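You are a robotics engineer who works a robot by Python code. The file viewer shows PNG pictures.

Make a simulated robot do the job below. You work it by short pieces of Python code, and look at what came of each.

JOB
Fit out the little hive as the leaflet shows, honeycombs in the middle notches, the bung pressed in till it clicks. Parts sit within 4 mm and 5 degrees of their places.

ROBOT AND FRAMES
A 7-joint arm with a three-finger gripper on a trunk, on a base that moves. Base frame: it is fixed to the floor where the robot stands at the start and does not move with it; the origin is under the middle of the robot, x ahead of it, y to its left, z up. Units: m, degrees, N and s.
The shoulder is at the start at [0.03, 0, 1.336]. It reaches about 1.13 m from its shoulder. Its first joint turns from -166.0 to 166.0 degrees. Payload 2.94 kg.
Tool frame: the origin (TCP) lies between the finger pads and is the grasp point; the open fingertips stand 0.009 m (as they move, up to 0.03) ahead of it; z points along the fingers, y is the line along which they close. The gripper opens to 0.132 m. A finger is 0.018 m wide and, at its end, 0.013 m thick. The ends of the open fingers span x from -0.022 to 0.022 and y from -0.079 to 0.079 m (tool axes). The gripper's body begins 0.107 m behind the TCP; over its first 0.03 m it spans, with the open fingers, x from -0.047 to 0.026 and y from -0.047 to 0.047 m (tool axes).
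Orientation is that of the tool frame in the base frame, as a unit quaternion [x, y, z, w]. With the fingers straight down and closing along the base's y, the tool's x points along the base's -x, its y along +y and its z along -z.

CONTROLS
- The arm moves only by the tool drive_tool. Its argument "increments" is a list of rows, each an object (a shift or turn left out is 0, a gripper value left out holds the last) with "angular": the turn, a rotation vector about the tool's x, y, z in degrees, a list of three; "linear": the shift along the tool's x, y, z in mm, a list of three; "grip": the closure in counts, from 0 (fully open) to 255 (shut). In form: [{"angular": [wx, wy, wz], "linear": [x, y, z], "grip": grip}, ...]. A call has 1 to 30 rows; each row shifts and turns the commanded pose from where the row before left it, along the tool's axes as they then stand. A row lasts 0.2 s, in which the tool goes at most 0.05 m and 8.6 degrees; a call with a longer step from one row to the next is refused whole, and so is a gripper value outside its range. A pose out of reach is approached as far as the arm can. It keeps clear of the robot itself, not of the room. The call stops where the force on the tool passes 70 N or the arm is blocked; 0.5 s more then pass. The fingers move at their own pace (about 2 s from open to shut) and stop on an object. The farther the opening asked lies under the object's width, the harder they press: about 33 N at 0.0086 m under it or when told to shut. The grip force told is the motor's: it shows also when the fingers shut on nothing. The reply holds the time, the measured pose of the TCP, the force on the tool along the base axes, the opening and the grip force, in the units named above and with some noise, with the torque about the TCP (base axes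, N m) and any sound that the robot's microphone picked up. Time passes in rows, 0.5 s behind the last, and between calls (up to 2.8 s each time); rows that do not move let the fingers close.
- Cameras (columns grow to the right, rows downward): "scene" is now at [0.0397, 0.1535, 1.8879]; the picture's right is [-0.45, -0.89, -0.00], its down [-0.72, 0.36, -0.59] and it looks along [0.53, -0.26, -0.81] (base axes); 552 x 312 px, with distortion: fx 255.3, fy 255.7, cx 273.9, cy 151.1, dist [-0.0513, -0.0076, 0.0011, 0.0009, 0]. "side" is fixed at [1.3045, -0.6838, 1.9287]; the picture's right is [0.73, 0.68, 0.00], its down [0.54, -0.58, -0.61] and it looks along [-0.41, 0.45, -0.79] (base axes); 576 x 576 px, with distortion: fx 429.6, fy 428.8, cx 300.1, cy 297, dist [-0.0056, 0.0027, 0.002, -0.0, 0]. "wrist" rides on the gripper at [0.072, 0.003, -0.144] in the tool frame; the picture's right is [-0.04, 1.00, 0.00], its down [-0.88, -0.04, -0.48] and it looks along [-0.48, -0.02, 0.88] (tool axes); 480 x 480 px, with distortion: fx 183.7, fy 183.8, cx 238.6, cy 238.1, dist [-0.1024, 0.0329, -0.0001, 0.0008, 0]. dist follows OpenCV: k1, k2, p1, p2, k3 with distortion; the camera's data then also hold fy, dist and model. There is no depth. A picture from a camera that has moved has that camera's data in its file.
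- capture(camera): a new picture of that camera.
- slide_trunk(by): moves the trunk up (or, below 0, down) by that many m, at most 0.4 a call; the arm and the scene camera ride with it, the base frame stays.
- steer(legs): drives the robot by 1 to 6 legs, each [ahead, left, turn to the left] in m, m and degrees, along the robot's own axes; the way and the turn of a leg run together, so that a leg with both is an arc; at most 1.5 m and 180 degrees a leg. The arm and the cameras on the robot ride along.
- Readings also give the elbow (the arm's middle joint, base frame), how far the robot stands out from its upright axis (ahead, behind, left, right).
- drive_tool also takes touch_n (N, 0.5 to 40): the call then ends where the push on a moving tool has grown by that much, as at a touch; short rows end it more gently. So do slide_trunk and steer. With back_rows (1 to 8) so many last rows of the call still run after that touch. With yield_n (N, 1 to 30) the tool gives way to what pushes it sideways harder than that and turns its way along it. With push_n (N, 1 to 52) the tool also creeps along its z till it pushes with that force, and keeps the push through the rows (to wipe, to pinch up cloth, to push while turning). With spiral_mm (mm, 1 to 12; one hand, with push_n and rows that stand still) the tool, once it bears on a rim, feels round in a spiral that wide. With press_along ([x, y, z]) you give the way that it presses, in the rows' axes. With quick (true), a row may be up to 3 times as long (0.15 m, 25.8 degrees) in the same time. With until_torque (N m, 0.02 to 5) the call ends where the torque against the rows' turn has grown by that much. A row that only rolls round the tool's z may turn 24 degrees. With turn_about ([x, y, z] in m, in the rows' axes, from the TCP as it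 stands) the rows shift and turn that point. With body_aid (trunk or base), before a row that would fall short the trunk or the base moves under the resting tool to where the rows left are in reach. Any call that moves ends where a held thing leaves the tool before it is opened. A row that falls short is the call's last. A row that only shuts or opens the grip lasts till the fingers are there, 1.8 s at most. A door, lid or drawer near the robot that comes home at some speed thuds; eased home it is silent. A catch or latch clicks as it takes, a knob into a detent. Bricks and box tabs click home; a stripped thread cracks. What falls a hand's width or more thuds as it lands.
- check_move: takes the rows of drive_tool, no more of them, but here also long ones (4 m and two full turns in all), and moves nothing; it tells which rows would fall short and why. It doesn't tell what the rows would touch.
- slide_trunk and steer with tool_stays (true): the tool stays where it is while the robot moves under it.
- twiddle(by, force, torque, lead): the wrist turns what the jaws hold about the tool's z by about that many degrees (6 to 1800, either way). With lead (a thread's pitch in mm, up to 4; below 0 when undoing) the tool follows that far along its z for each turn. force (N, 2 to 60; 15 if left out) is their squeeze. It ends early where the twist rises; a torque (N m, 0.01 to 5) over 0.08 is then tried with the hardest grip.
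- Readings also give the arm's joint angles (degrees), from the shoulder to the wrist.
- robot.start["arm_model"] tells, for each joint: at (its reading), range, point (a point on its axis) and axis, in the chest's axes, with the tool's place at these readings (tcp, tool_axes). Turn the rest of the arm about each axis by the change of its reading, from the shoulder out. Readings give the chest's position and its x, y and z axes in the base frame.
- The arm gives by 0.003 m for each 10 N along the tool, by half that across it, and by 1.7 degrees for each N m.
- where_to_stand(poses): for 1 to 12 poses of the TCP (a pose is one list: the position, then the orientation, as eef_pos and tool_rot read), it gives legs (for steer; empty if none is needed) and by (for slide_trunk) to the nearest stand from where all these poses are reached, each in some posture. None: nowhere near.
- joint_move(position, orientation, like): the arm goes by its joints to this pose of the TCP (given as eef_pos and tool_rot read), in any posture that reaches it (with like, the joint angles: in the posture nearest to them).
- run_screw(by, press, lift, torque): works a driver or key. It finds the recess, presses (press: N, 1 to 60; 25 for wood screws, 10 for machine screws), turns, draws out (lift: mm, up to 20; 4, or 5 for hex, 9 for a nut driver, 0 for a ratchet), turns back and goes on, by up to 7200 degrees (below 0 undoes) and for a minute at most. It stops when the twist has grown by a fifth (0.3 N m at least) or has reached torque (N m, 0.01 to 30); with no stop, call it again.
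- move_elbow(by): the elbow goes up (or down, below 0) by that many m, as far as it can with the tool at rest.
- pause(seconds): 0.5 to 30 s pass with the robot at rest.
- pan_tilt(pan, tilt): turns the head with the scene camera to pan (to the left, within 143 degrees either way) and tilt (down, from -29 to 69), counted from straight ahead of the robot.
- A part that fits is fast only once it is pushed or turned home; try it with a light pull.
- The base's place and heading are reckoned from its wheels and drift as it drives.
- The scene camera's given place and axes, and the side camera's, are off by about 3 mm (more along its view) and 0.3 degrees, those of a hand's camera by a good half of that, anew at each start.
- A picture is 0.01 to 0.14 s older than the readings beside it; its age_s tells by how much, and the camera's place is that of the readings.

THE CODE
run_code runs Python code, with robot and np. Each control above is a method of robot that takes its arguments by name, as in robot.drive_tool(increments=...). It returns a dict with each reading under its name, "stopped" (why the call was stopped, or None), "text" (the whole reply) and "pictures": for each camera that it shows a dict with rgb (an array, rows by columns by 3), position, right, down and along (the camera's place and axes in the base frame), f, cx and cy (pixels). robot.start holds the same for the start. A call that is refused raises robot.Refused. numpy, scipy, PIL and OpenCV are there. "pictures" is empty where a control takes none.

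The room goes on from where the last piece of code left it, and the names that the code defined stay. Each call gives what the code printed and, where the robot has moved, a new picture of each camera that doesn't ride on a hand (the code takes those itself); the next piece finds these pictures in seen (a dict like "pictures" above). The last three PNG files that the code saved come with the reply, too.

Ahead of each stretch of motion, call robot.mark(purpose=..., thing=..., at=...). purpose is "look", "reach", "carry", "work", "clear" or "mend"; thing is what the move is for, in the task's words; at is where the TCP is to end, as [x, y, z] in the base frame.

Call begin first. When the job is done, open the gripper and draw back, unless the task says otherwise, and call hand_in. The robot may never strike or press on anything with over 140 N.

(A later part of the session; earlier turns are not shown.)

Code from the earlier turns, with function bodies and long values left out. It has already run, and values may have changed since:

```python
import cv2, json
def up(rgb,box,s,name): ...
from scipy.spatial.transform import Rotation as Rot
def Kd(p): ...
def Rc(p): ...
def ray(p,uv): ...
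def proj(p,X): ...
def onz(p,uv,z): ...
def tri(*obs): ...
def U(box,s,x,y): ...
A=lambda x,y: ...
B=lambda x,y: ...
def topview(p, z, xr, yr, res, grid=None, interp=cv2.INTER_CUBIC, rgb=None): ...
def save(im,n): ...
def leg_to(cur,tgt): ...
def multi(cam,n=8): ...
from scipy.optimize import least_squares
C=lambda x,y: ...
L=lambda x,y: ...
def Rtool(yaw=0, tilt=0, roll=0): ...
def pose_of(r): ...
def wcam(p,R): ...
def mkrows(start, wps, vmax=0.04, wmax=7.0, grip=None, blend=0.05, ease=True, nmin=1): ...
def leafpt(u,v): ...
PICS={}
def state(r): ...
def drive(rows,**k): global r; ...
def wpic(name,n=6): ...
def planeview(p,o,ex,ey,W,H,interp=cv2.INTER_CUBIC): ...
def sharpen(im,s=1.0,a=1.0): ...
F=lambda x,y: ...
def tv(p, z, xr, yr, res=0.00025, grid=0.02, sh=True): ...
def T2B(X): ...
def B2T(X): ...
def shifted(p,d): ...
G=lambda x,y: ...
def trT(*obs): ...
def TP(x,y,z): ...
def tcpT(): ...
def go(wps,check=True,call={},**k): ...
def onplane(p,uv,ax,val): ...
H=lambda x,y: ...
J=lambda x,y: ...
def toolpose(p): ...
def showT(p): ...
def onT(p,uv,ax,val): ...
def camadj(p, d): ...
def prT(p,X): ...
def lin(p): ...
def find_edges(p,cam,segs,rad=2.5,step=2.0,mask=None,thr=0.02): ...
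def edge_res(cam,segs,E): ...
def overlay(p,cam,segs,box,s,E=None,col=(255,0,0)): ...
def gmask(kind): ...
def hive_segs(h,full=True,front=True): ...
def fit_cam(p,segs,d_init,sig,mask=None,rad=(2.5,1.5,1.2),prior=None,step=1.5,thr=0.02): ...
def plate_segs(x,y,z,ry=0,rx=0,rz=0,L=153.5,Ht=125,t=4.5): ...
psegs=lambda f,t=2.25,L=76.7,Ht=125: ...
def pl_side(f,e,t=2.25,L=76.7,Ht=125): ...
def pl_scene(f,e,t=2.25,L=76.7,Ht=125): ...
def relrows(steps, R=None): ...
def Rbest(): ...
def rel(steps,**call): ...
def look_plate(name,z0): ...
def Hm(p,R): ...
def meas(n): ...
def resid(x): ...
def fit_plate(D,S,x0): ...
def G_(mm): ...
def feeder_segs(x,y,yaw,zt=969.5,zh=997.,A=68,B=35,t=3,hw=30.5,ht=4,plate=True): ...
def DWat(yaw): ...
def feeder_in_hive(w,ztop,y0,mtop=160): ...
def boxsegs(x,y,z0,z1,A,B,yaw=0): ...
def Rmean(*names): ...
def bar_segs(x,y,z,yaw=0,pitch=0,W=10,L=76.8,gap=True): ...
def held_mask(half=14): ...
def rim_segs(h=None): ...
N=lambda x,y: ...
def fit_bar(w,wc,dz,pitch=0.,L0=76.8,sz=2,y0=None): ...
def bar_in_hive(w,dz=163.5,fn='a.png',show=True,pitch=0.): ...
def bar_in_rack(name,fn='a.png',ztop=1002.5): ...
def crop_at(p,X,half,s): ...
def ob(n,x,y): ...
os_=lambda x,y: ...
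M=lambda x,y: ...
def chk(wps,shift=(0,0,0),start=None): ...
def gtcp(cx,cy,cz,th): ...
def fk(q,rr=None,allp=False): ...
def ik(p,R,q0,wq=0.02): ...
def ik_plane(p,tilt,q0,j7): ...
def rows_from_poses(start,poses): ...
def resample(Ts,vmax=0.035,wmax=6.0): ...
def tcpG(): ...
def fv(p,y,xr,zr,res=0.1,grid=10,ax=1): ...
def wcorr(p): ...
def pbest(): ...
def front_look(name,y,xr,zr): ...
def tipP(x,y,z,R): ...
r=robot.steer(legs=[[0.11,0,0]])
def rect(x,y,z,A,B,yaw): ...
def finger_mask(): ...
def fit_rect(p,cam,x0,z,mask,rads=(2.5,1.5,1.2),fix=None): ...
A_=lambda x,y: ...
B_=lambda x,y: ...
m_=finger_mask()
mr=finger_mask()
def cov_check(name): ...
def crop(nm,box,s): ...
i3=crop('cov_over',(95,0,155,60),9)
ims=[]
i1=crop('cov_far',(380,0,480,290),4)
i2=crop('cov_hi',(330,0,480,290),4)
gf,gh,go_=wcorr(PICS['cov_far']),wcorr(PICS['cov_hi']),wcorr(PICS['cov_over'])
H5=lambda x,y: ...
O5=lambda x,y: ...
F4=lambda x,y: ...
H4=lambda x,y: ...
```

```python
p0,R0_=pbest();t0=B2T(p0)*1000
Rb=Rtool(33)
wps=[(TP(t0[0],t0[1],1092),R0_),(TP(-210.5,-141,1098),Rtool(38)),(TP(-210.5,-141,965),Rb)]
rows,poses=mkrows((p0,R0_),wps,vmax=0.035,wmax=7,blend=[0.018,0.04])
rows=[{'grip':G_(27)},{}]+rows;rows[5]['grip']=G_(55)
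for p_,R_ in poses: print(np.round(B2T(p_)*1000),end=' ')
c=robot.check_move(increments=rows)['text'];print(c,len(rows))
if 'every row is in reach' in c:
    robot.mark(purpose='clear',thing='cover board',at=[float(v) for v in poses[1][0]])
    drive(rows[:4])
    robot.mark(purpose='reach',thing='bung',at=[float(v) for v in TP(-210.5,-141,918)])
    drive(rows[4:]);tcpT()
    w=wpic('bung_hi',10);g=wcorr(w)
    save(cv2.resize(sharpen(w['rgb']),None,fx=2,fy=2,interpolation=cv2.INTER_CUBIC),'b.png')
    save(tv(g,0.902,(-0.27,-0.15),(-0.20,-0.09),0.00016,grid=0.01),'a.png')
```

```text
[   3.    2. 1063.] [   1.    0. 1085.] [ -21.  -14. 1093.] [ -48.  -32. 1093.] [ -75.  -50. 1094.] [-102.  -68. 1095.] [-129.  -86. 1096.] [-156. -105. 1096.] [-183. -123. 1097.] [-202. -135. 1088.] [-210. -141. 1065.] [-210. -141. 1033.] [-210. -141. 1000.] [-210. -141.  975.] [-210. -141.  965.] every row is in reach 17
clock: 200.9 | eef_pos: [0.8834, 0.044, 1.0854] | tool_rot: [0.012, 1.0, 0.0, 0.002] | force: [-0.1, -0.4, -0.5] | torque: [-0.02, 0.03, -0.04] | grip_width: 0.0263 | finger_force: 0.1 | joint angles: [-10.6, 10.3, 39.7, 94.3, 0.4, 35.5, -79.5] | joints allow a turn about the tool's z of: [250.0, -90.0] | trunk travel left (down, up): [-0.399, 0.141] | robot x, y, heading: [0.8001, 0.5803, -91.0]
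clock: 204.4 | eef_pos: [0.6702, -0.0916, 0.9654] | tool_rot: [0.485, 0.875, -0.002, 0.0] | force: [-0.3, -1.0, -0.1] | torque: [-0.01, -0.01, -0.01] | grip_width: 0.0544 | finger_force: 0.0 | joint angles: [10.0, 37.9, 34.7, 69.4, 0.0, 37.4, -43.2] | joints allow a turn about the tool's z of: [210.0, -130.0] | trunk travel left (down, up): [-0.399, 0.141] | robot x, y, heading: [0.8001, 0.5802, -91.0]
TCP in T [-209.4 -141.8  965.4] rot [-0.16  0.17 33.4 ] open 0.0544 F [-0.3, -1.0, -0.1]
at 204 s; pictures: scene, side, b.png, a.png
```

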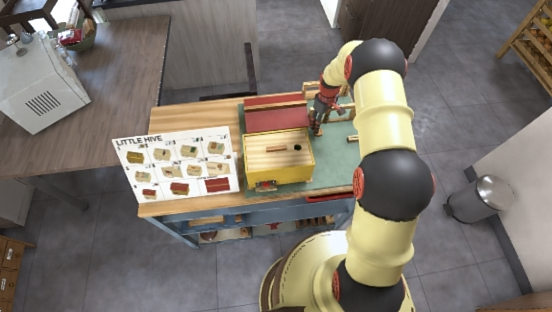

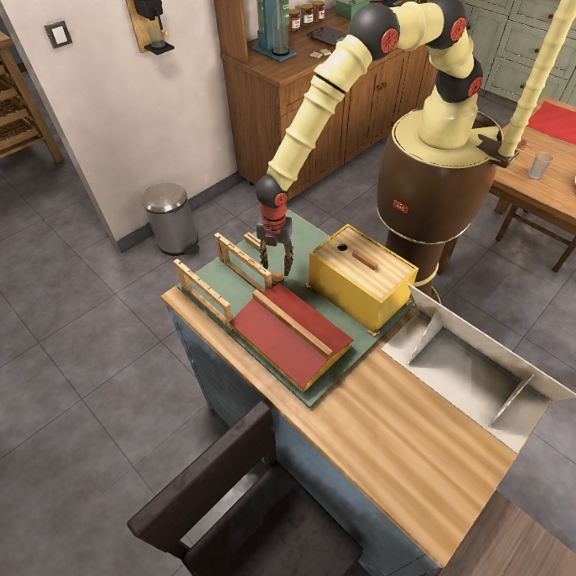

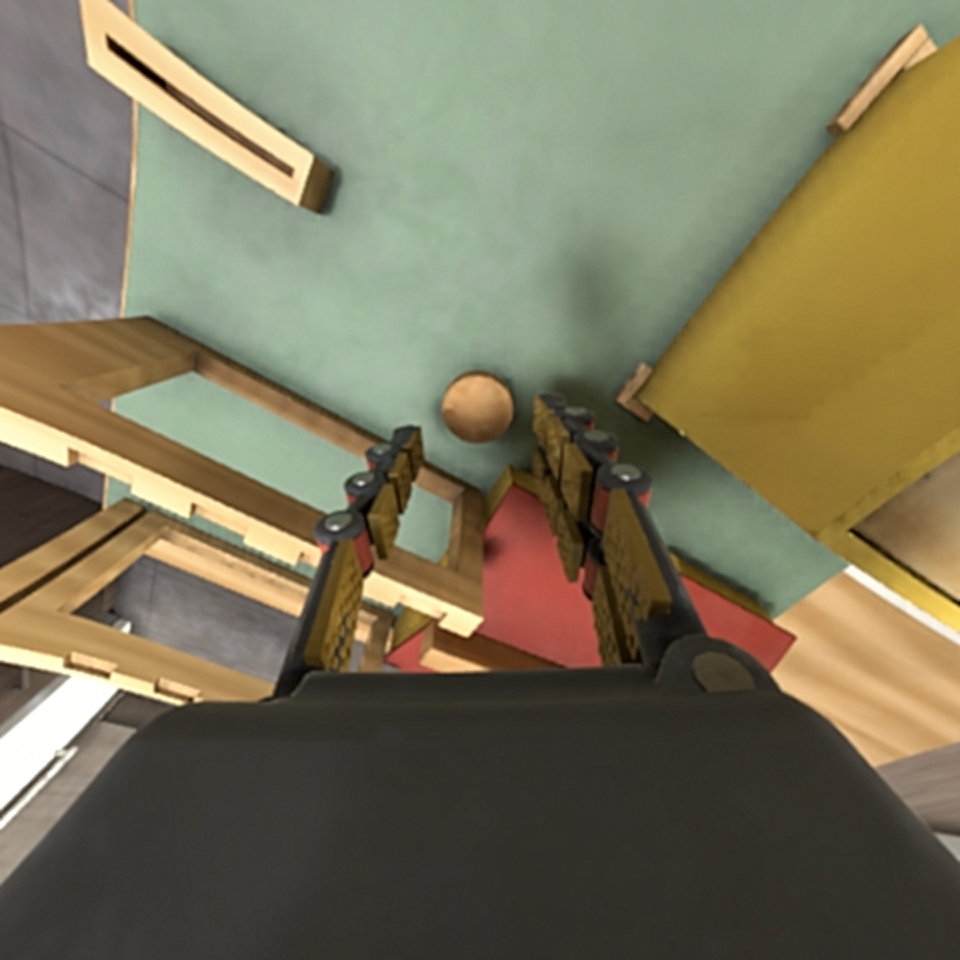

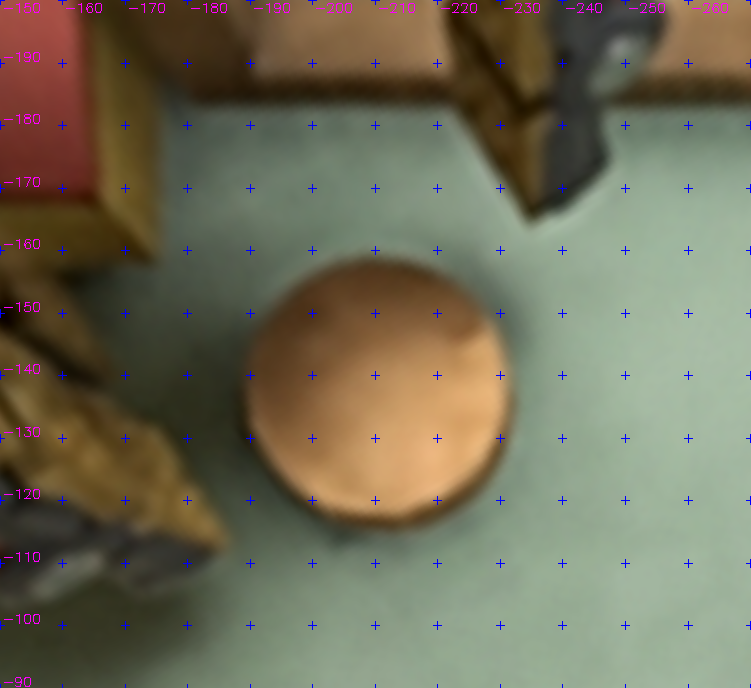

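```python
def circ(x,y,z,rad,n=24):
    a=np.linspace(0,2*np.pi,n+1);P=np.c_[x+rad*np.cos(a),y+rad*np.sin(a),np.full(n+1,z)]
    return [(P[i],P[i+1]) for i in range(n)]
def fit_circ(p,cam,x0,z,mask=None,rads=(2.5,1.5,1.2),sel=None,sig=(50,50,20)):
    x=np.array(x0,float)
    for ra in rads:
        E=find_edges(p,cam,circ(x[0],x[1],z,x[2]),rad=ra,mask=mask,step=1.5)
        if sel is not None: E=E[sel(E[:,0]*15+7.5)]
        s=least_squares(lambda v:np.r_[edge_res(cam,circ(v[0],v[1],z,v[2]),E)/0.3,(v-x0)/np.array(sig)],x,loss='soft_l1');x=s.x
    return x,E,np.sqrt(np.mean((s.fun[:-3]*.3)**2))
w=PICS['bung_hi'];g=wcorr(w);tp=toolpose(w);print(B2T(tp[0])*1000,np.degrees(Rot.from_matrix(tp[1]@Rb.T).as_rotvec()),B2T(g['position'])*1000)
for z in(898,902,906):
    x,E,e=fit_circ(w,g,[-210.4,-138,21],z);print(z,np.round(x,2),len(E),round(e,2))
print([k for k in PICS])
save(overlay(w,g,circ(x[0],x[1],906,x[2]),(200,170,290,240),10,E),'a.png')
```

```text
[-208.8681 -140.2551  966.2196] [-0.1067  0.1187  0.3744] [-245.6602  -79.7953 1109.8038]
898 [-209.45 -139.48   21.2 ] 58 0.17
902 [-210.14 -138.35   20.8 ] 58 0.17
906 [-210.82 -137.23   20.4 ] 58 0.17
['hive1', 'leaf', 'hive2', 'grid1', 'grid2', 'grid3', 'grid4', 'grid5', 'grid6', 'grid7', 'grid8', 'feed1', 'feed2', 'feed3', 'feed4', 'feed5', 'feed6', 'hc1a', 'hc1b', 'hc1c', 'hc1d', 'hc1e', 'hc1f', 'hc1g', 'hc2a', 'hc2b', 'hc2c', 'hc2d', 'hc2e', 'hc2f', 'hc2g', 'hc2h', 'p1a', 'p1b', 'p1c', 'p1d', 'p1e', 'p1f', 'p1g', 'p1h', 'p2a', 'p2b', 'p2c', 'p2d', 'p2e', 'p2f', 'allframes', 'back1', 'gd1', 'gd2', 'gd3', 'gd4', 'gd5', 'gd6', 'gd7', 'gd_wall', 'gd_down', 'sc_guard', 'cov_far', 'cov_hi', 'cov_lo', 'cov_held', 'cov_over', 'cov_over2', 'cov_over3', 'cov_in', 'bung_hi']
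at 204 s; pictures: a.png
```

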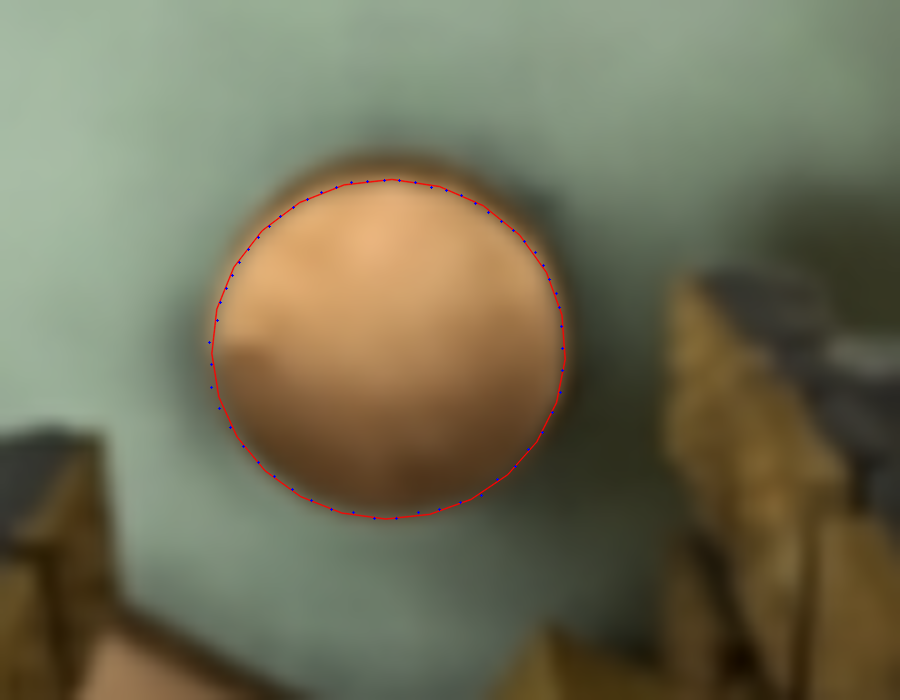

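```python
rel([((-1.3,2.1,-20),(0.1,-0.1,0),4),((0,0,-27.3),None,6)],touch_n=4)
w=wpic('bung_lo',10);g=wcorr(w);tp=toolpose(w);print(B2T(tp[0])*1000,np.degrees(Rot.from_matrix(tp[1]@Rb.T).as_rotvec()))
for z in(898,902,906):
    x,E,e=fit_circ(w,g,[-210.2,-138.3,20.8],z,rads=(3,1.5,1.2));print(z,np.round(x,2),len(E),round(e,2))
save(overlay(w,g,circ(x[0],x[1],906,x[2]),(170,170,310,290),7,E),'a.png')
```

```text
clock: 206.8 | eef_pos: [0.6708, -0.0906, 0.9179] | tool_rot: [0.487, 0.874, 0.0, 0.0] | force: [0.6, -0.2, -0.6] | torque: [-0.02, -0.01, -0.01] | grip_width: 0.0544 | finger_force: 0.1 | joint angles: [10.1, 42.9, 35.3, 66.7, 0.0, 34.9, -43.0] | joints allow a turn about the tool's z of: [210.0, -130.0] | trunk travel left (down, up): [-0.399, 0.141] | robot x, y, heading: [0.8001, 0.5802, -91.0]
TCP in T [-208.8 -140.7  917.9] rot [ 0.    0.   33.15] open 0.0544 F [0.6, -0.2, -0.6]
[-211.1949 -139.7441  916.7976] [ 0.2122  0.0746 -0.0123]
898 [-211.21 -139.43   21.27] 73 0.23
902 [-212.11 -137.97   20.75] 73 0.23
906 [-213.01 -136.5    20.23] 73 0.23
at 207 s; pictures: scene, side, a.png
```

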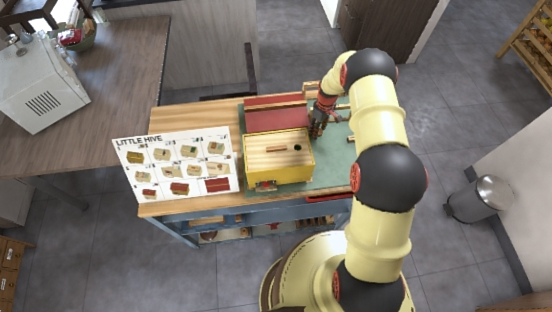

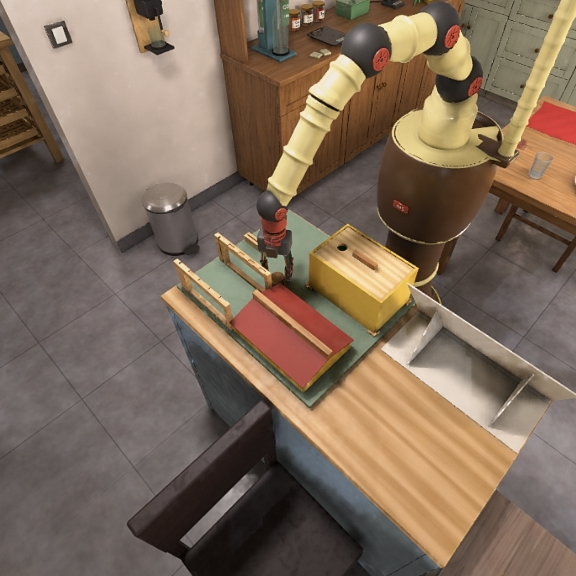

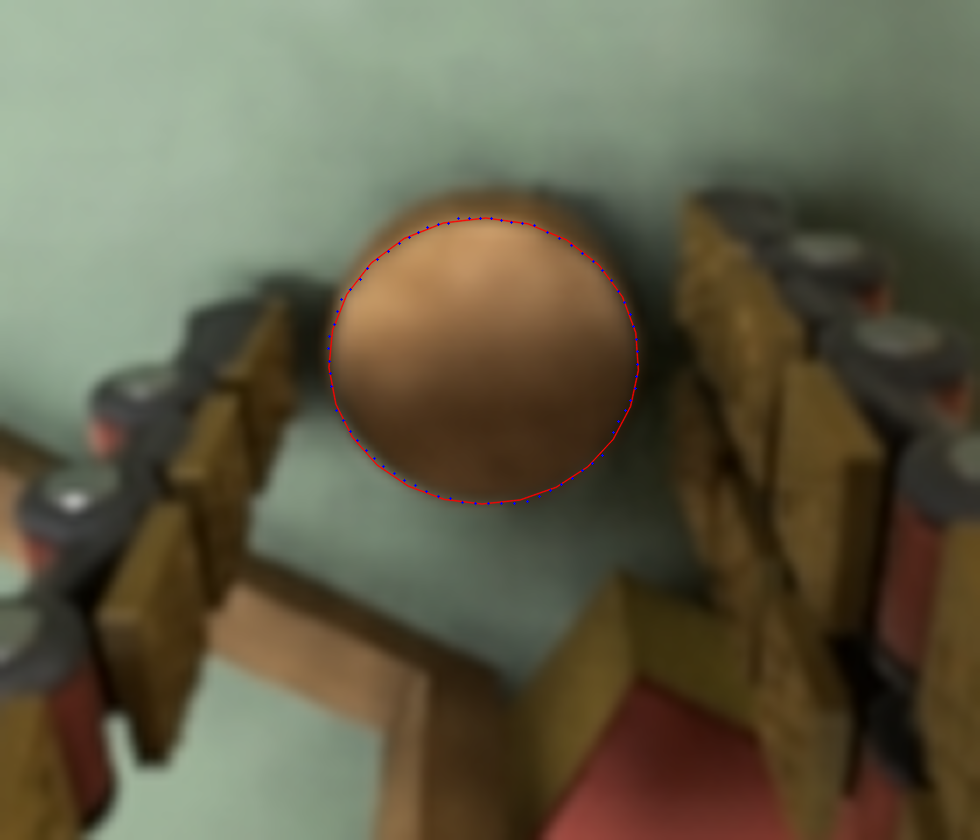

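```python
drive([{'grip':G_(28)},{},{}]);tcpT()
w=wpic('bung_held',12);g=wcorr(w);tp=toolpose(w);print(B2T(tp[0])*1000,np.degrees(Rot.from_matrix(tp[1]@Rb.T).as_rotvec()))
for z in(898,902,906):
    x,E,e=fit_circ(w,g,[-211,-138.5,20.8],z,rads=(3,1.5,1.2));print(z,np.round(x,2),len(E),round(e,2),'in tool',np.round(tp[1].T@(TP(x[0],x[1],z)-tp[0])*1000,1))
save(overlay(w,g,circ(x[0],x[1],906,x[2]),(170,170,310,290),7,E),'a.png')
```

```text
clock: 208.4 | eef_pos: [0.6702, -0.0919, 0.9185] | tool_rot: [0.487, 0.874, 0.0, 0.0] | force: [-0.4, 0.5, -0.6] | mean force: [-0.05, -0.01, 0.12] | torque: [-0.03, 0.01, -0.01] | grip_width: 0.0411 | finger_force: 32.9 | joint angles: [10.1, 42.8, 35.2, 66.6, -0.1, 35.1, -43.0] | joints allow a turn about the tool's z of: [210.0, -130.0] | trunk travel left (down, up): [-0.399, 0.141] | robot x, y, heading: [0.8001, 0.5802, -91.0]
TCP in T [-209.4 -142.1  918.5] rot [ 0.    0.   33.15] open 0.0411 F [-0.4, 0.5, -0.6]
[-210.6589 -139.9518  918.9379] [0.1884 0.0508 0.0526]
898 [-210.21 -140.07   21.39] 64 0.28 in tool [-0.4  0.3 20.9]
902 [-211.13 -138.62   20.86] 63 0.26 in tool [ 1.3  0.3 16.9]
906 [-212.01 -137.15   20.35] 64 0.28 in tool [ 3.   0.4 12.9]
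at 208 s; pictures: scene, side, a.png
```

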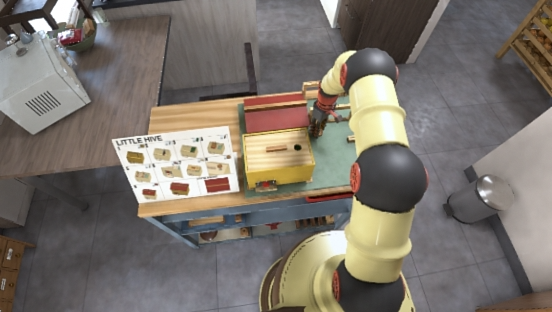

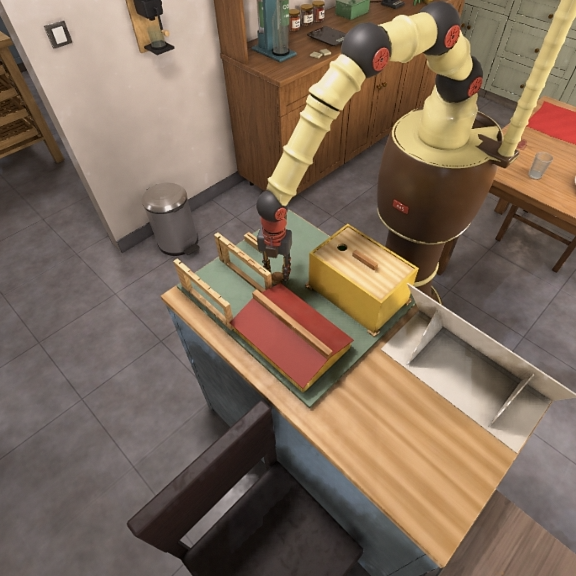

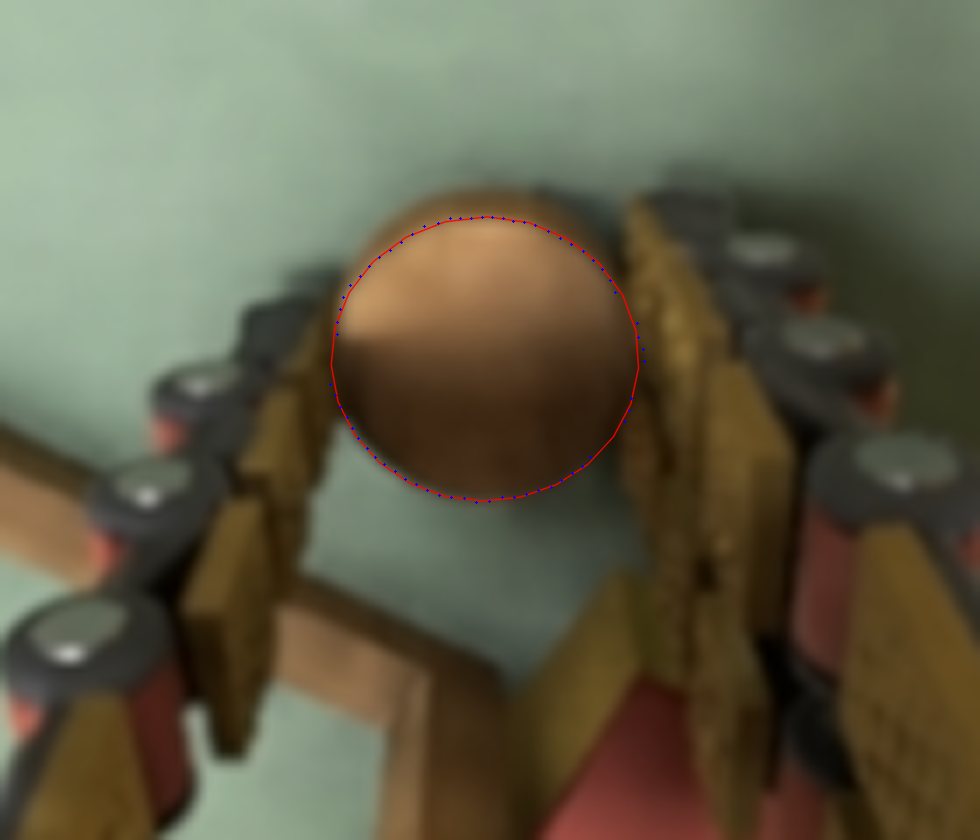

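```python
wi=PICS['cov_in'];gi=wcorr(wi)
xr,E2,e=fit_rect(wi,gi,[0.5,1,131.4,86.2,0],1027,mr,rads=(3,1.5,1.2),fix=[50,50,0.01,20,10]);print('rim',np.round(xr,2),round(e,2))
xcv,E,e=fit_rect(wi,gi,[0.5,1,122.8,78,0],1022,m_,rads=(2,1.3,1.2));print('cover',np.round(xcv,2),round(e,2))
xh,E,e=fit_circ(wi,gi,[-79,1,15],1022,rads=(3,1.5,1.2));print('hole',np.round(xh,2),round(e,2))
p0,R0_=pbest();t0=B2T(p0)*1000
hx,hy=xh[0]+1.0,xh[1]-0.3
wps=[(TP(t0[0],t0[1]+1,1020),R0_),(TP(t0[0]+3,t0[1]+4,1100),Rtool(40)),(TP(hx,hy,1096),Rtool(88)),(TP(hx,hy,1073),Rtool(90))]
rows,poses=mkrows((p0,R0_),wps,vmax=0.035,wmax=7,blend=[0.03,0.03,0.011])
for p_,R_ in poses: print(np.round(B2T(p_)*1000),end=' ')
c=robot.check_move(increments=rows)['text'];print(c,len(rows))
if 'every row is in reach' in c:
    robot.mark(purpose='carry',thing='bung',at=[float(v) for v in TP(hx,hy,1063)])
    drive(rows);tcpT()
    w=wpic('bung_over',12);g=wcorr(w)
    save(cv2.resize(sharpen(w['rgb']),None,fx=2,fy=2,interpolation=cv2.INTER_CUBIC),'b.png')
```

```text
rim [  0.49   1.79 131.39  85.89   0.19] 0.22
cover [  0.3    2.37 123.21  77.99   0.08] 0.17
hole [-78.61   2.34  14.81] 0.21
[-210. -141.  929.] [-210. -141.  954.] [-210. -140.  988.] [-210. -140. 1022.] [-209. -139. 1056.] [-206. -136. 1085.] [-194. -123. 1098.] [-176. -104. 1099.] [-158.  -84. 1098.] [-139.  -64. 1098.] [-121.  -45. 1097.] [-103.  -25. 1097.] [ -84.   -5. 1096.] [ -78.    2. 1083.] [ -78.    2. 1073.] every row is in reach 15
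clock: 212.5 | eef_pos: [0.8023, 0.0488, 1.0721] | tool_rot: [0.013, 1.0, -0.001, -0.002] | force: [0.2, 0.0, 1.0] | torque: [0.02, 0.01, 0.02] | grip_width: 0.0411 | finger_force: 33.3 | joint angles: [-1.8, 10.0, 40.6, 96.0, -0.2, 33.0, -87.8] | joints allow a turn about the tool's z of: [260.0, -80.0] | trunk travel left (down, up): [-0.399, 0.141] | robot x, y, heading: [0.8001, 0.5802, -91.0]
TCP in T [ -80.8    1.8 1072.1] rot [ 0.09  0.27 89.91] open 0.0411 F [0.2, 0.0, 1.0]
at 213 s; pictures: scene, side, b.png
```

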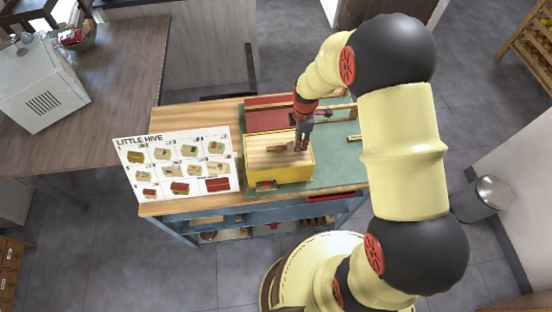

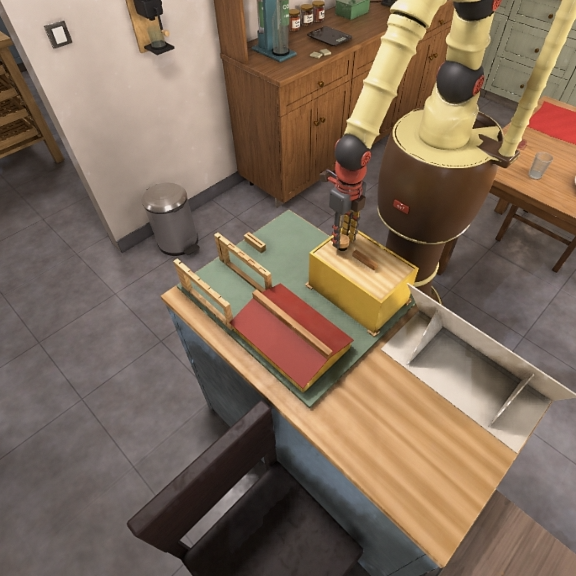

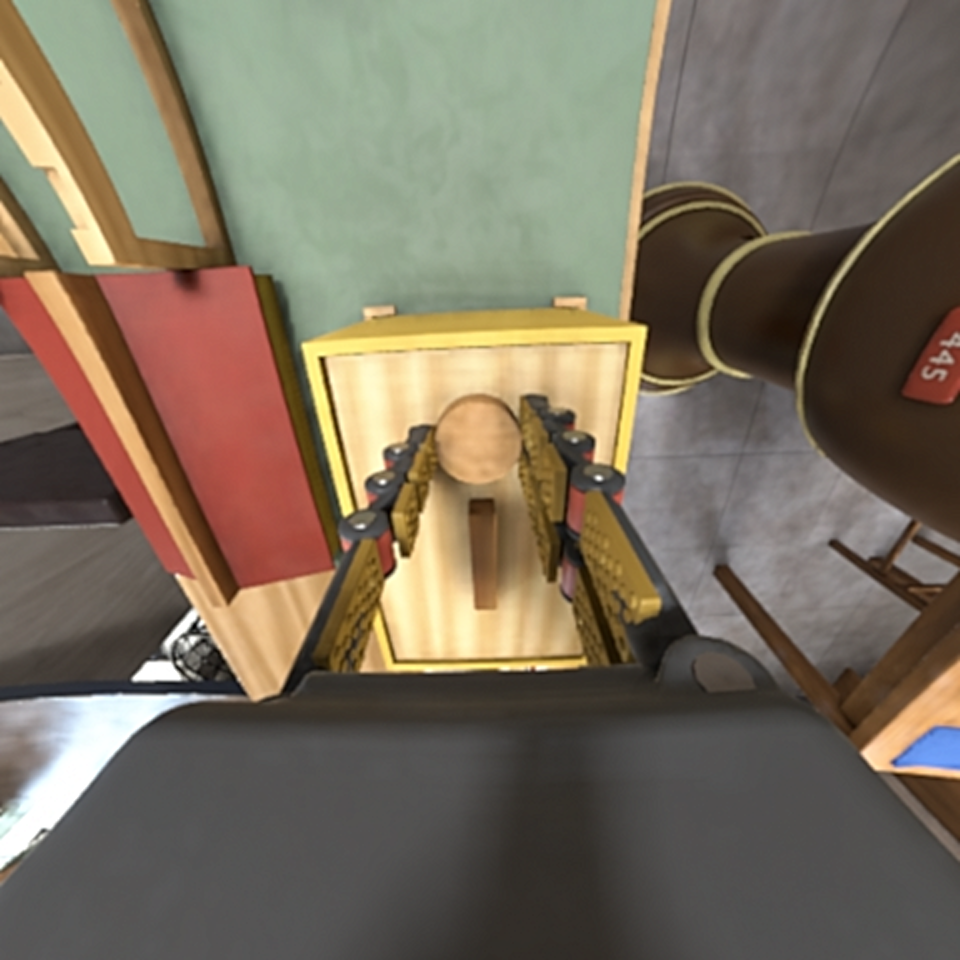

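```python
mb=np.zeros((480,480),np.uint8);mb[334:]=1
cv2.fillPoly(mb,[np.array([[190,215],[218,208],[218,240],[195,290],[186,335],[140,335],[165,255],[180,232]])],1)
cv2.fillPoly(mb,[np.array([[257,194],[278,194],[300,215],[316,235],[350,335],[286,335],[257,240]])],1)
def bung_check(name,show=True):
    w=PICS[name];g=wcorr(w);tp=toolpose(w);t=B2T(tp[0])*1000
    # rim: outer and inner top edges, as fitted in the picture where the hole was seen
    def segs_(v): return rect(v[0],v[1],v[2],131.39,85.89,v[3])+[s_ for i,s_ in enumerate(rect(v[0],v[1],v[2],123.9,78.4,v[3])) if i!=3]
    v=np.array([0.5,1.8,1027,0.19]);v0=v.copy()
    for ra in(2.2,1.4,1.1):
        E=find_edges(w,g,segs_(v),rad=ra,mask=mb,step=1.2)
        s=least_squares(lambda u:np.r_[edge_res(g,segs_(u),E)/0.3,(u-v0)/np.array([5,5,1.5,1])],v,loss='soft_l1');v=s.x
    print('rim',np.round(v,2),len(E),round(np.sqrt(np.mean((s.fun[:-4]*.3)**2)),2))
    c_,s_=np.cos(np.radians(v[3])),np.sin(np.radians(v[3]));hole=np.array([v[0]-79.1*c_-0.8*s_,v[1]-79.1*s_+0.8*c_])
    zb=t[2]-17.5
    x,E3,e=fit_circ(w,g,[t[0]-1,t[1],20.9],zb,rads=(2.5,1.5,1.2))
    bt=tp[1].T@(TP(x[0],x[1],zb)-tp[0])*1000;bot=B2T(TP(x[0],x[1],zb)+tp[1][:,2]*0.024)*1000
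    print('bung',np.round(x,2),round(e,2),'in tool',np.round(bt,1),'foot',np.round(bot,1),'hole',np.round(hole,1),'shift',np.round(hole-bot[:2],2),'tcp',np.round(t,1))
    if show: save(overlay(w,g,segs_(v)+circ(x[0],x[1],zb,x[2])+circ(hole[0],hole[1],v[2]-5,15),(140,150,340,345),5,np.r_[E,E3]),'a.png')
bung_check('bung_over')
```

```text
rim [   1.71   -0.25 1027.14   -0.07] 417 0.26
bung [-81.08   0.42  20.95] 0.34 in tool [ 0.7  0.1 17.5] foot [ -81.1    0.4 1029.7] hole [-77.4   0.6] shift [3.76 0.23] tcp [ -80.3    0.3 1071.2]
at 213 s; pictures: a.png
```

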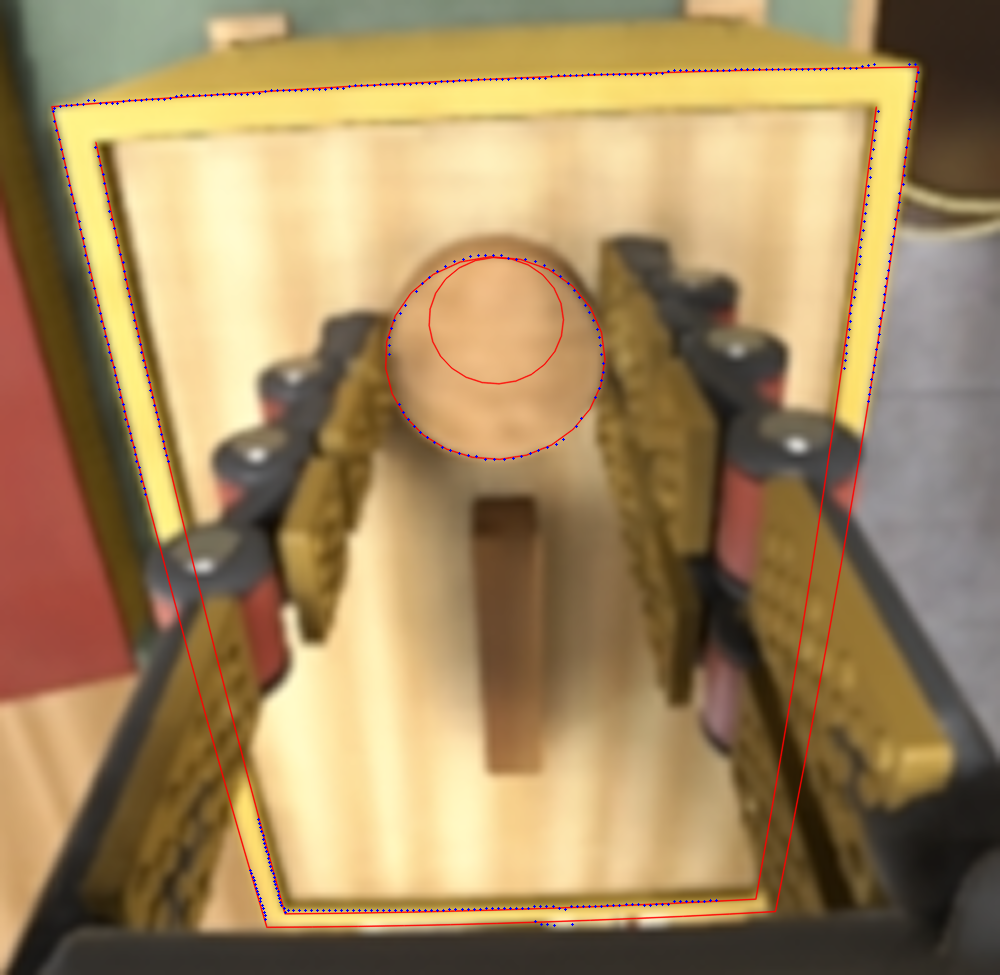

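```python
rel([((3.4,0.2,-4.5),(-0.1,-0.2,0),3)],touch_n=3)
w=wpic('bung_over2',12);bung_check('bung_over2')
```

```text
clock: 214.2 | eef_pos: [0.8083, 0.0501, 1.0665] | tool_rot: [0.011, 1.0, -0.002, -0.002] | force: [0.6, 0.5, -0.7] | torque: [-0.05, 0.02, -0.01] | grip_width: 0.0411 | finger_force: 33.3 | joint angles: [-2.3, 10.2, 41.0, 96.1, -0.3, 32.3, -87.2] | joints allow a turn about the tool's z of: [260.0, -80.0] | trunk travel left (down, up): [-0.399, 0.141] | robot x, y, heading: [0.8001, 0.5802, -91.0]
TCP in T [ -74.8    3.3 1066.5] rot [ 0.    0.36 90.14] open 0.0411 F [0.6, 0.5, -0.7]
rim [   0.8     1.44 1027.44    0.05] 430 0.25
bung [-77.91   3.11  20.95] 0.34 in tool [ 0.7  0.1 17.5] foot [ -78.     3.1 1025.1] hole [-78.3   2.2] shift [-0.33 -0.9 ] tcp [ -77.1    3.1 1066.6]
at 214 s; pictures: scene, side, a.png
```

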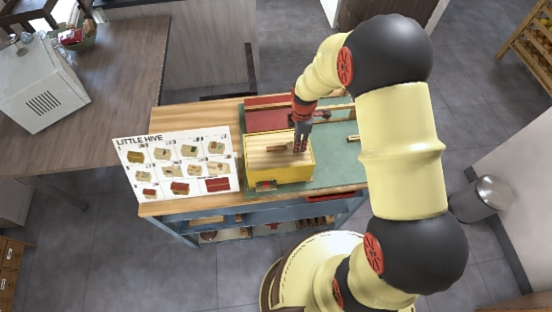

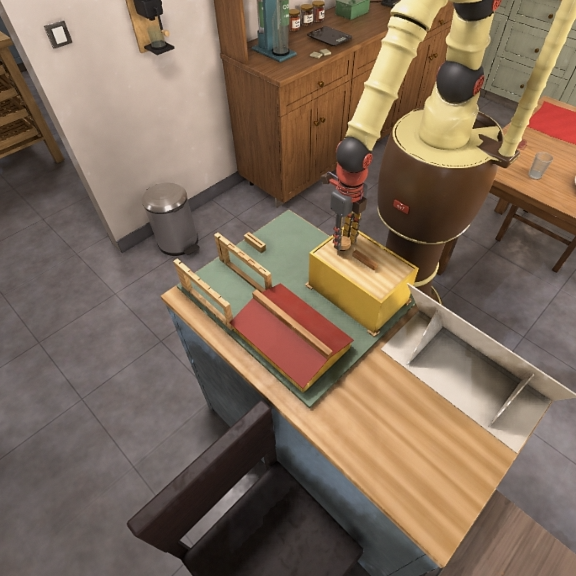

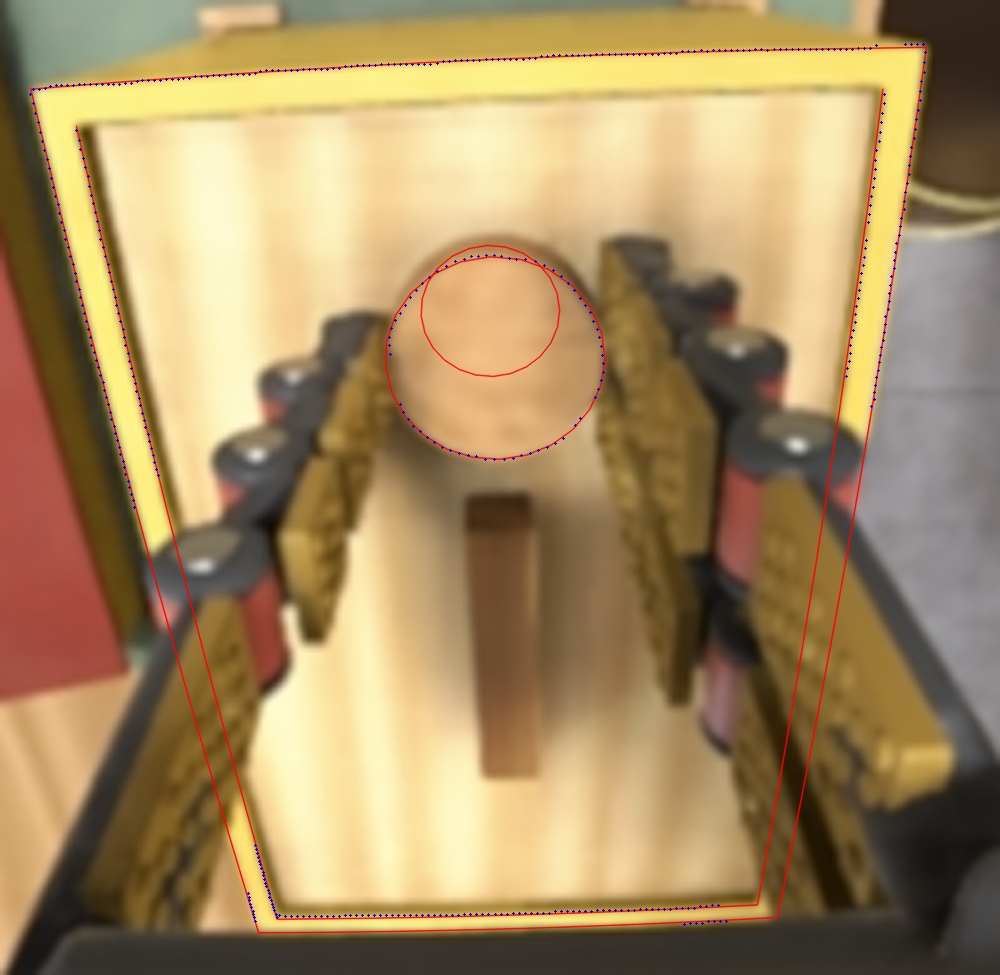

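```python
rel([((-0.3,-0.7,-1.5),None,2),((0,0,-12),None,10)],touch_n=3)
w=wpic('bung_touch',12);bung_check('bung_touch')
```

```text
clock: 217.1 | eef_pos: [0.8074, 0.049, 1.0571] | tool_rot: [0.011, 1.0, -0.002, -0.002] | force: [-0.8, -3.4, -0.9] | torque: [-0.06, 0.02, 0.05] | grip_width: 0.0411 | finger_force: 33.5 | joint angles: [-2.3, 11.1, 41.4, 95.7, -0.3, 31.3, -87.1] | joints allow a turn about the tool's z of: [260.0, -80.0] | trunk travel left (down, up): [-0.399, 0.141] | robot x, y, heading: [0.8001, 0.5802, -91.0] | heard: snap | stopped in row 12: the force on the tool changed by as much as was asked; the commanded pose now lies on the row's line, as far along as the tool got
TCP in T [ -75.7    2.2 1057.1] rot [ 0.    0.36 90.14] open 0.0411 F [-0.8, -3.4, -0.9]
rim [   2.04    0.79 1027.53    0.02] 348 0.2
bung [-76.54   1.56  20.95] 0.32 in tool [ 0.8  0.1 17.5] foot [ -76.6    1.5 1015.5] hole [-77.1   1.6] shift [-0.44  0.09] tcp [ -75.7    1.6 1057. ]
at 217 s; pictures: scene, side, a.png
```

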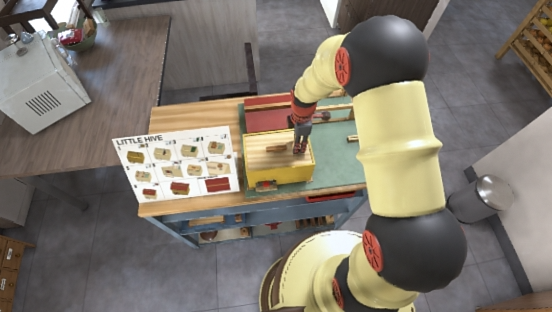

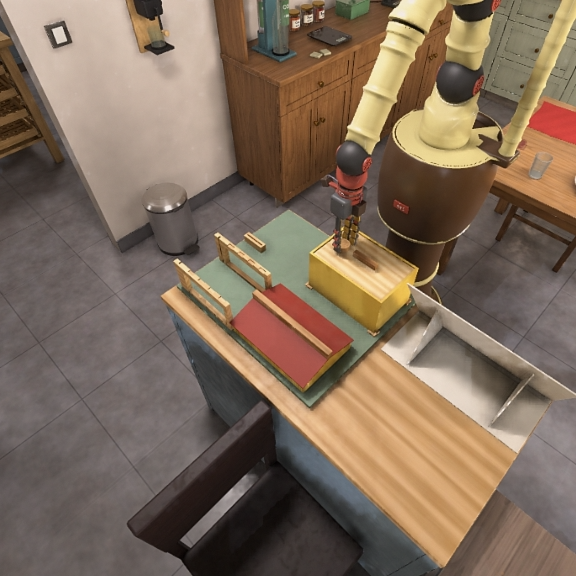

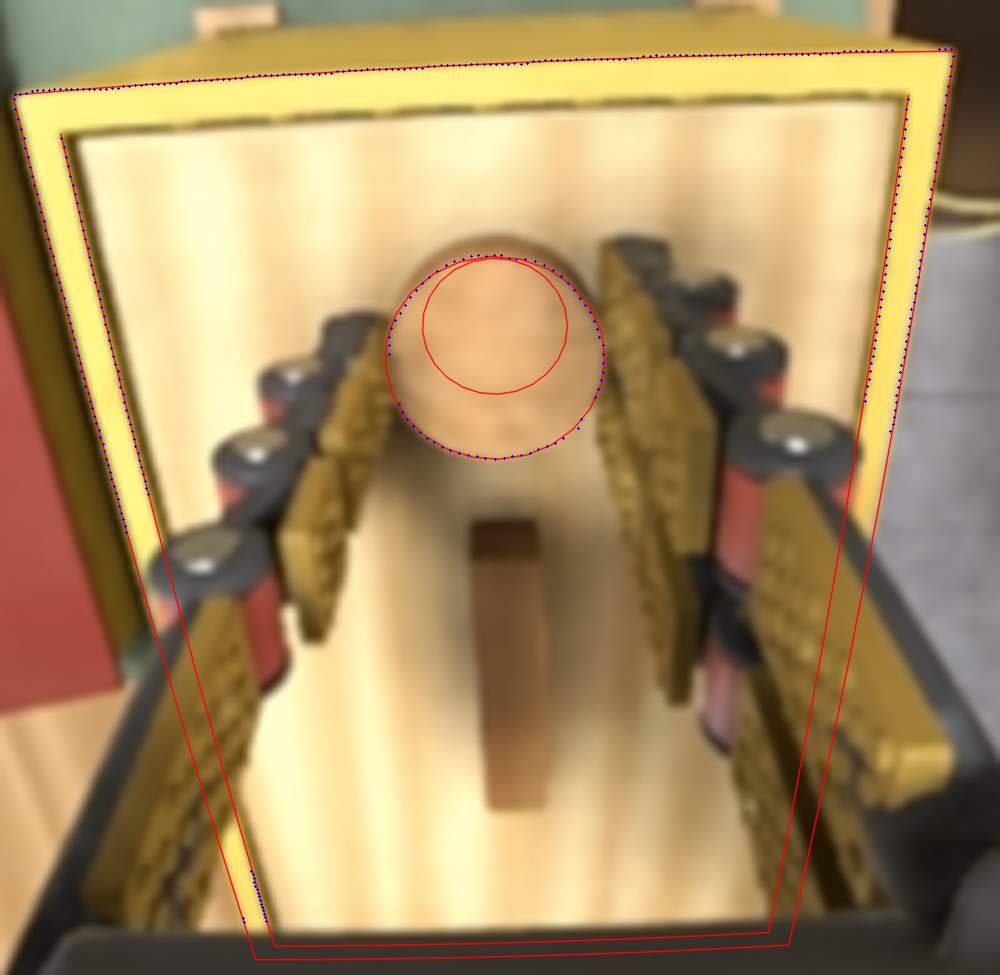

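```python
robot.mark(purpose='work',thing='bung',at=[float(v) for v in TP(-76,2,1056)])
drive([{},{},{},{},{}],push_n=14);tcpT();print(r['text'])
w=wpic('bung_press',12);bung_check('bung_press')
```

```text
clock: 218.4 | eef_pos: [0.8091, 0.049, 1.0569] | tool_rot: [0.014, 1.0, -0.003, -0.003] | force: [-1.2, 0.9, 13.5] | mean force: [-1.32, -0.14, 12.94] | torque: [0.04, 0.02, -0.02] | grip_width: 0.0411 | finger_force: 32.9 | joint angles: [-2.4, 11.6, 41.3, 95.2, -0.5, 31.5, -87.0] | joints allow a turn about the tool's z of: [260.0, -80.0] | trunk travel left (down, up): [-0.399, 0.141] | robot x, y, heading: [0.8001, 0.5803, -91.0]
TCP in T [ -74.     2.2 1056.9] rot [ 0.01  0.54 89.8 ] open 0.0411 F [-1.2, 0.9, 13.5]
clock: 218.4
eef_pos: [0.8091, 0.049, 1.0569]
tool_rot: [0.014, 1.0, -0.003, -0.003]
force: [-1.2, 0.9, 13.5]
mean force: [-1.32, -0.14, 12.94]
torque: [0.04, 0.02, -0.02]
grip_width: 0.0411
finger_force: 32.9
joint angles: [-2.4, 11.6, 41.3, 95.2, -0.5, 31.5, -87.0]
elbow: [0.804, 0.3078, 1.6544]
joints allow a turn about the tool's z of: [260.0, -80.0]
trunk travel left (down, up): [-0.399, 0.141]
robot x, y, heading: [0.8001, 0.5803, -91.0]
stands out: [0.589, 0.292, 0.275, 0.27]
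chest position: [0.7996, 0.5815, 1.334]
chest axes: [[-0.0205, -0.9998, -0.0028], [0.9998, -0.0205, -0.0008], [0.0008, -0.0028, 1.0]]
head pan, tilt: [-8.1, 59.9]
rim [   1.01    1.33 1026.92    0.12] 349 0.2
bung [-77.41   1.92  21.  ] 0.36 in tool [ 0.7  0.1 17.5] foot [ -77.6    1.8 1014.1] hole [-78.1   2. ] shift [-0.54  0.15] tcp [ -76.6    1.9 1055.6]
at 218 s; pictures: scene, side, a.png
```

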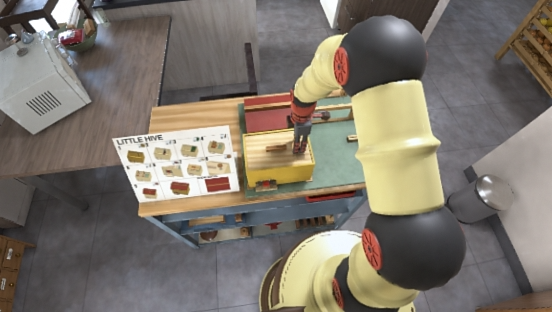

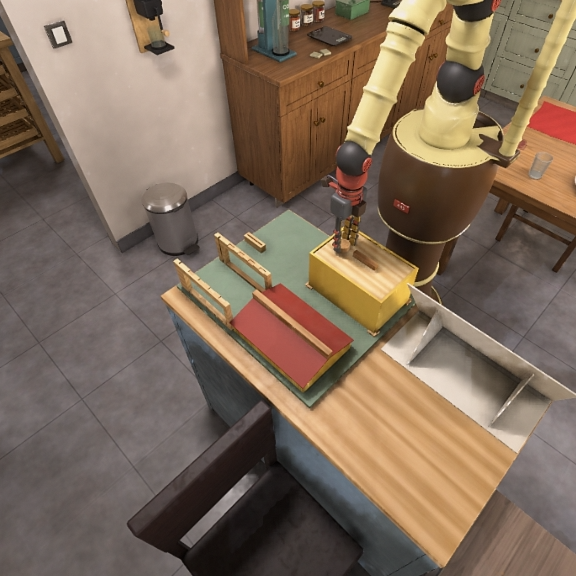

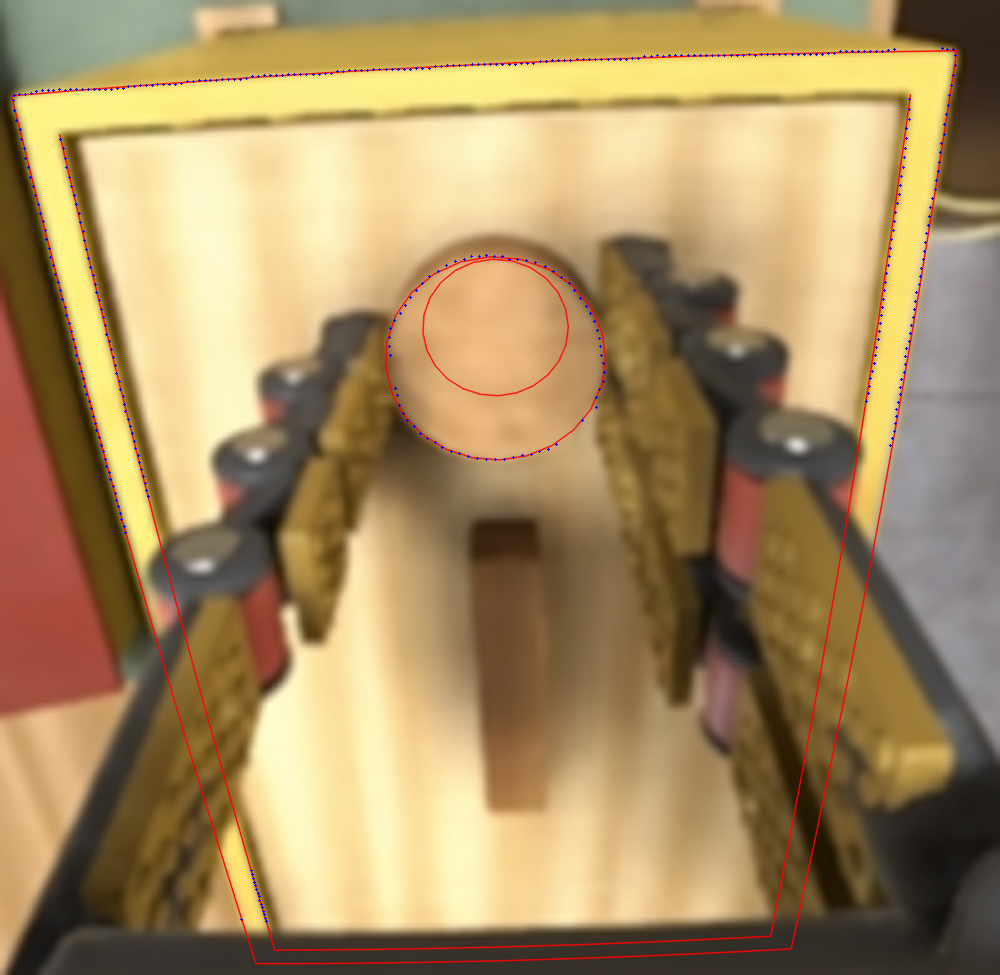

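```python
rows=relrows([((0,0,6),None,3)],Rbest())+[{},{},{}]
drive(rows);tcpT()
w=wpic('bung_pull',12);bung_check('bung_pull',False)
i1=crop('bung_press',(140,150,340,345),4);i2=crop('bung_pull',(140,150,340,345),4)
save(np.hstack([i1,i2]),'a.png')
```

```text
clock: 219.7 | eef_pos: [0.8091, 0.049, 1.057] | tool_rot: [0.014, 1.0, -0.004, -0.003] | force: [-1.2, -2.7, -0.9] | mean force: [-1.09, -2.61, -0.81] | torque: [-0.05, 0.05, -0.07] | grip_width: 0.0411 | finger_force: 33.3 | joint angles: [-2.4, 11.1, 41.4, 95.7, -0.4, 31.2, -87.0] | joints allow a turn about the tool's z of: [260.0, -80.0] | trunk travel left (down, up): [-0.399, 0.141] | robot x, y, heading: [0.8001, 0.5802, -91.0]
TCP in T [ -74.     2.2 1057. ] rot [-0.08  0.63 89.8 ] open 0.0411 F [-1.2, -2.7, -0.9]
rim [   1.02    1.41 1026.9     0.12] 348 0.2
bung [-77.4    1.91  20.98] 0.32 in tool [ 0.7  0.  17.5] foot [ -77.5    1.8 1014.1] hole [-78.1   2. ] shift [-0.53  0.25] tcp [ -76.6    2.  1055.6]
at 220 s; pictures: scene, side, a.png
```

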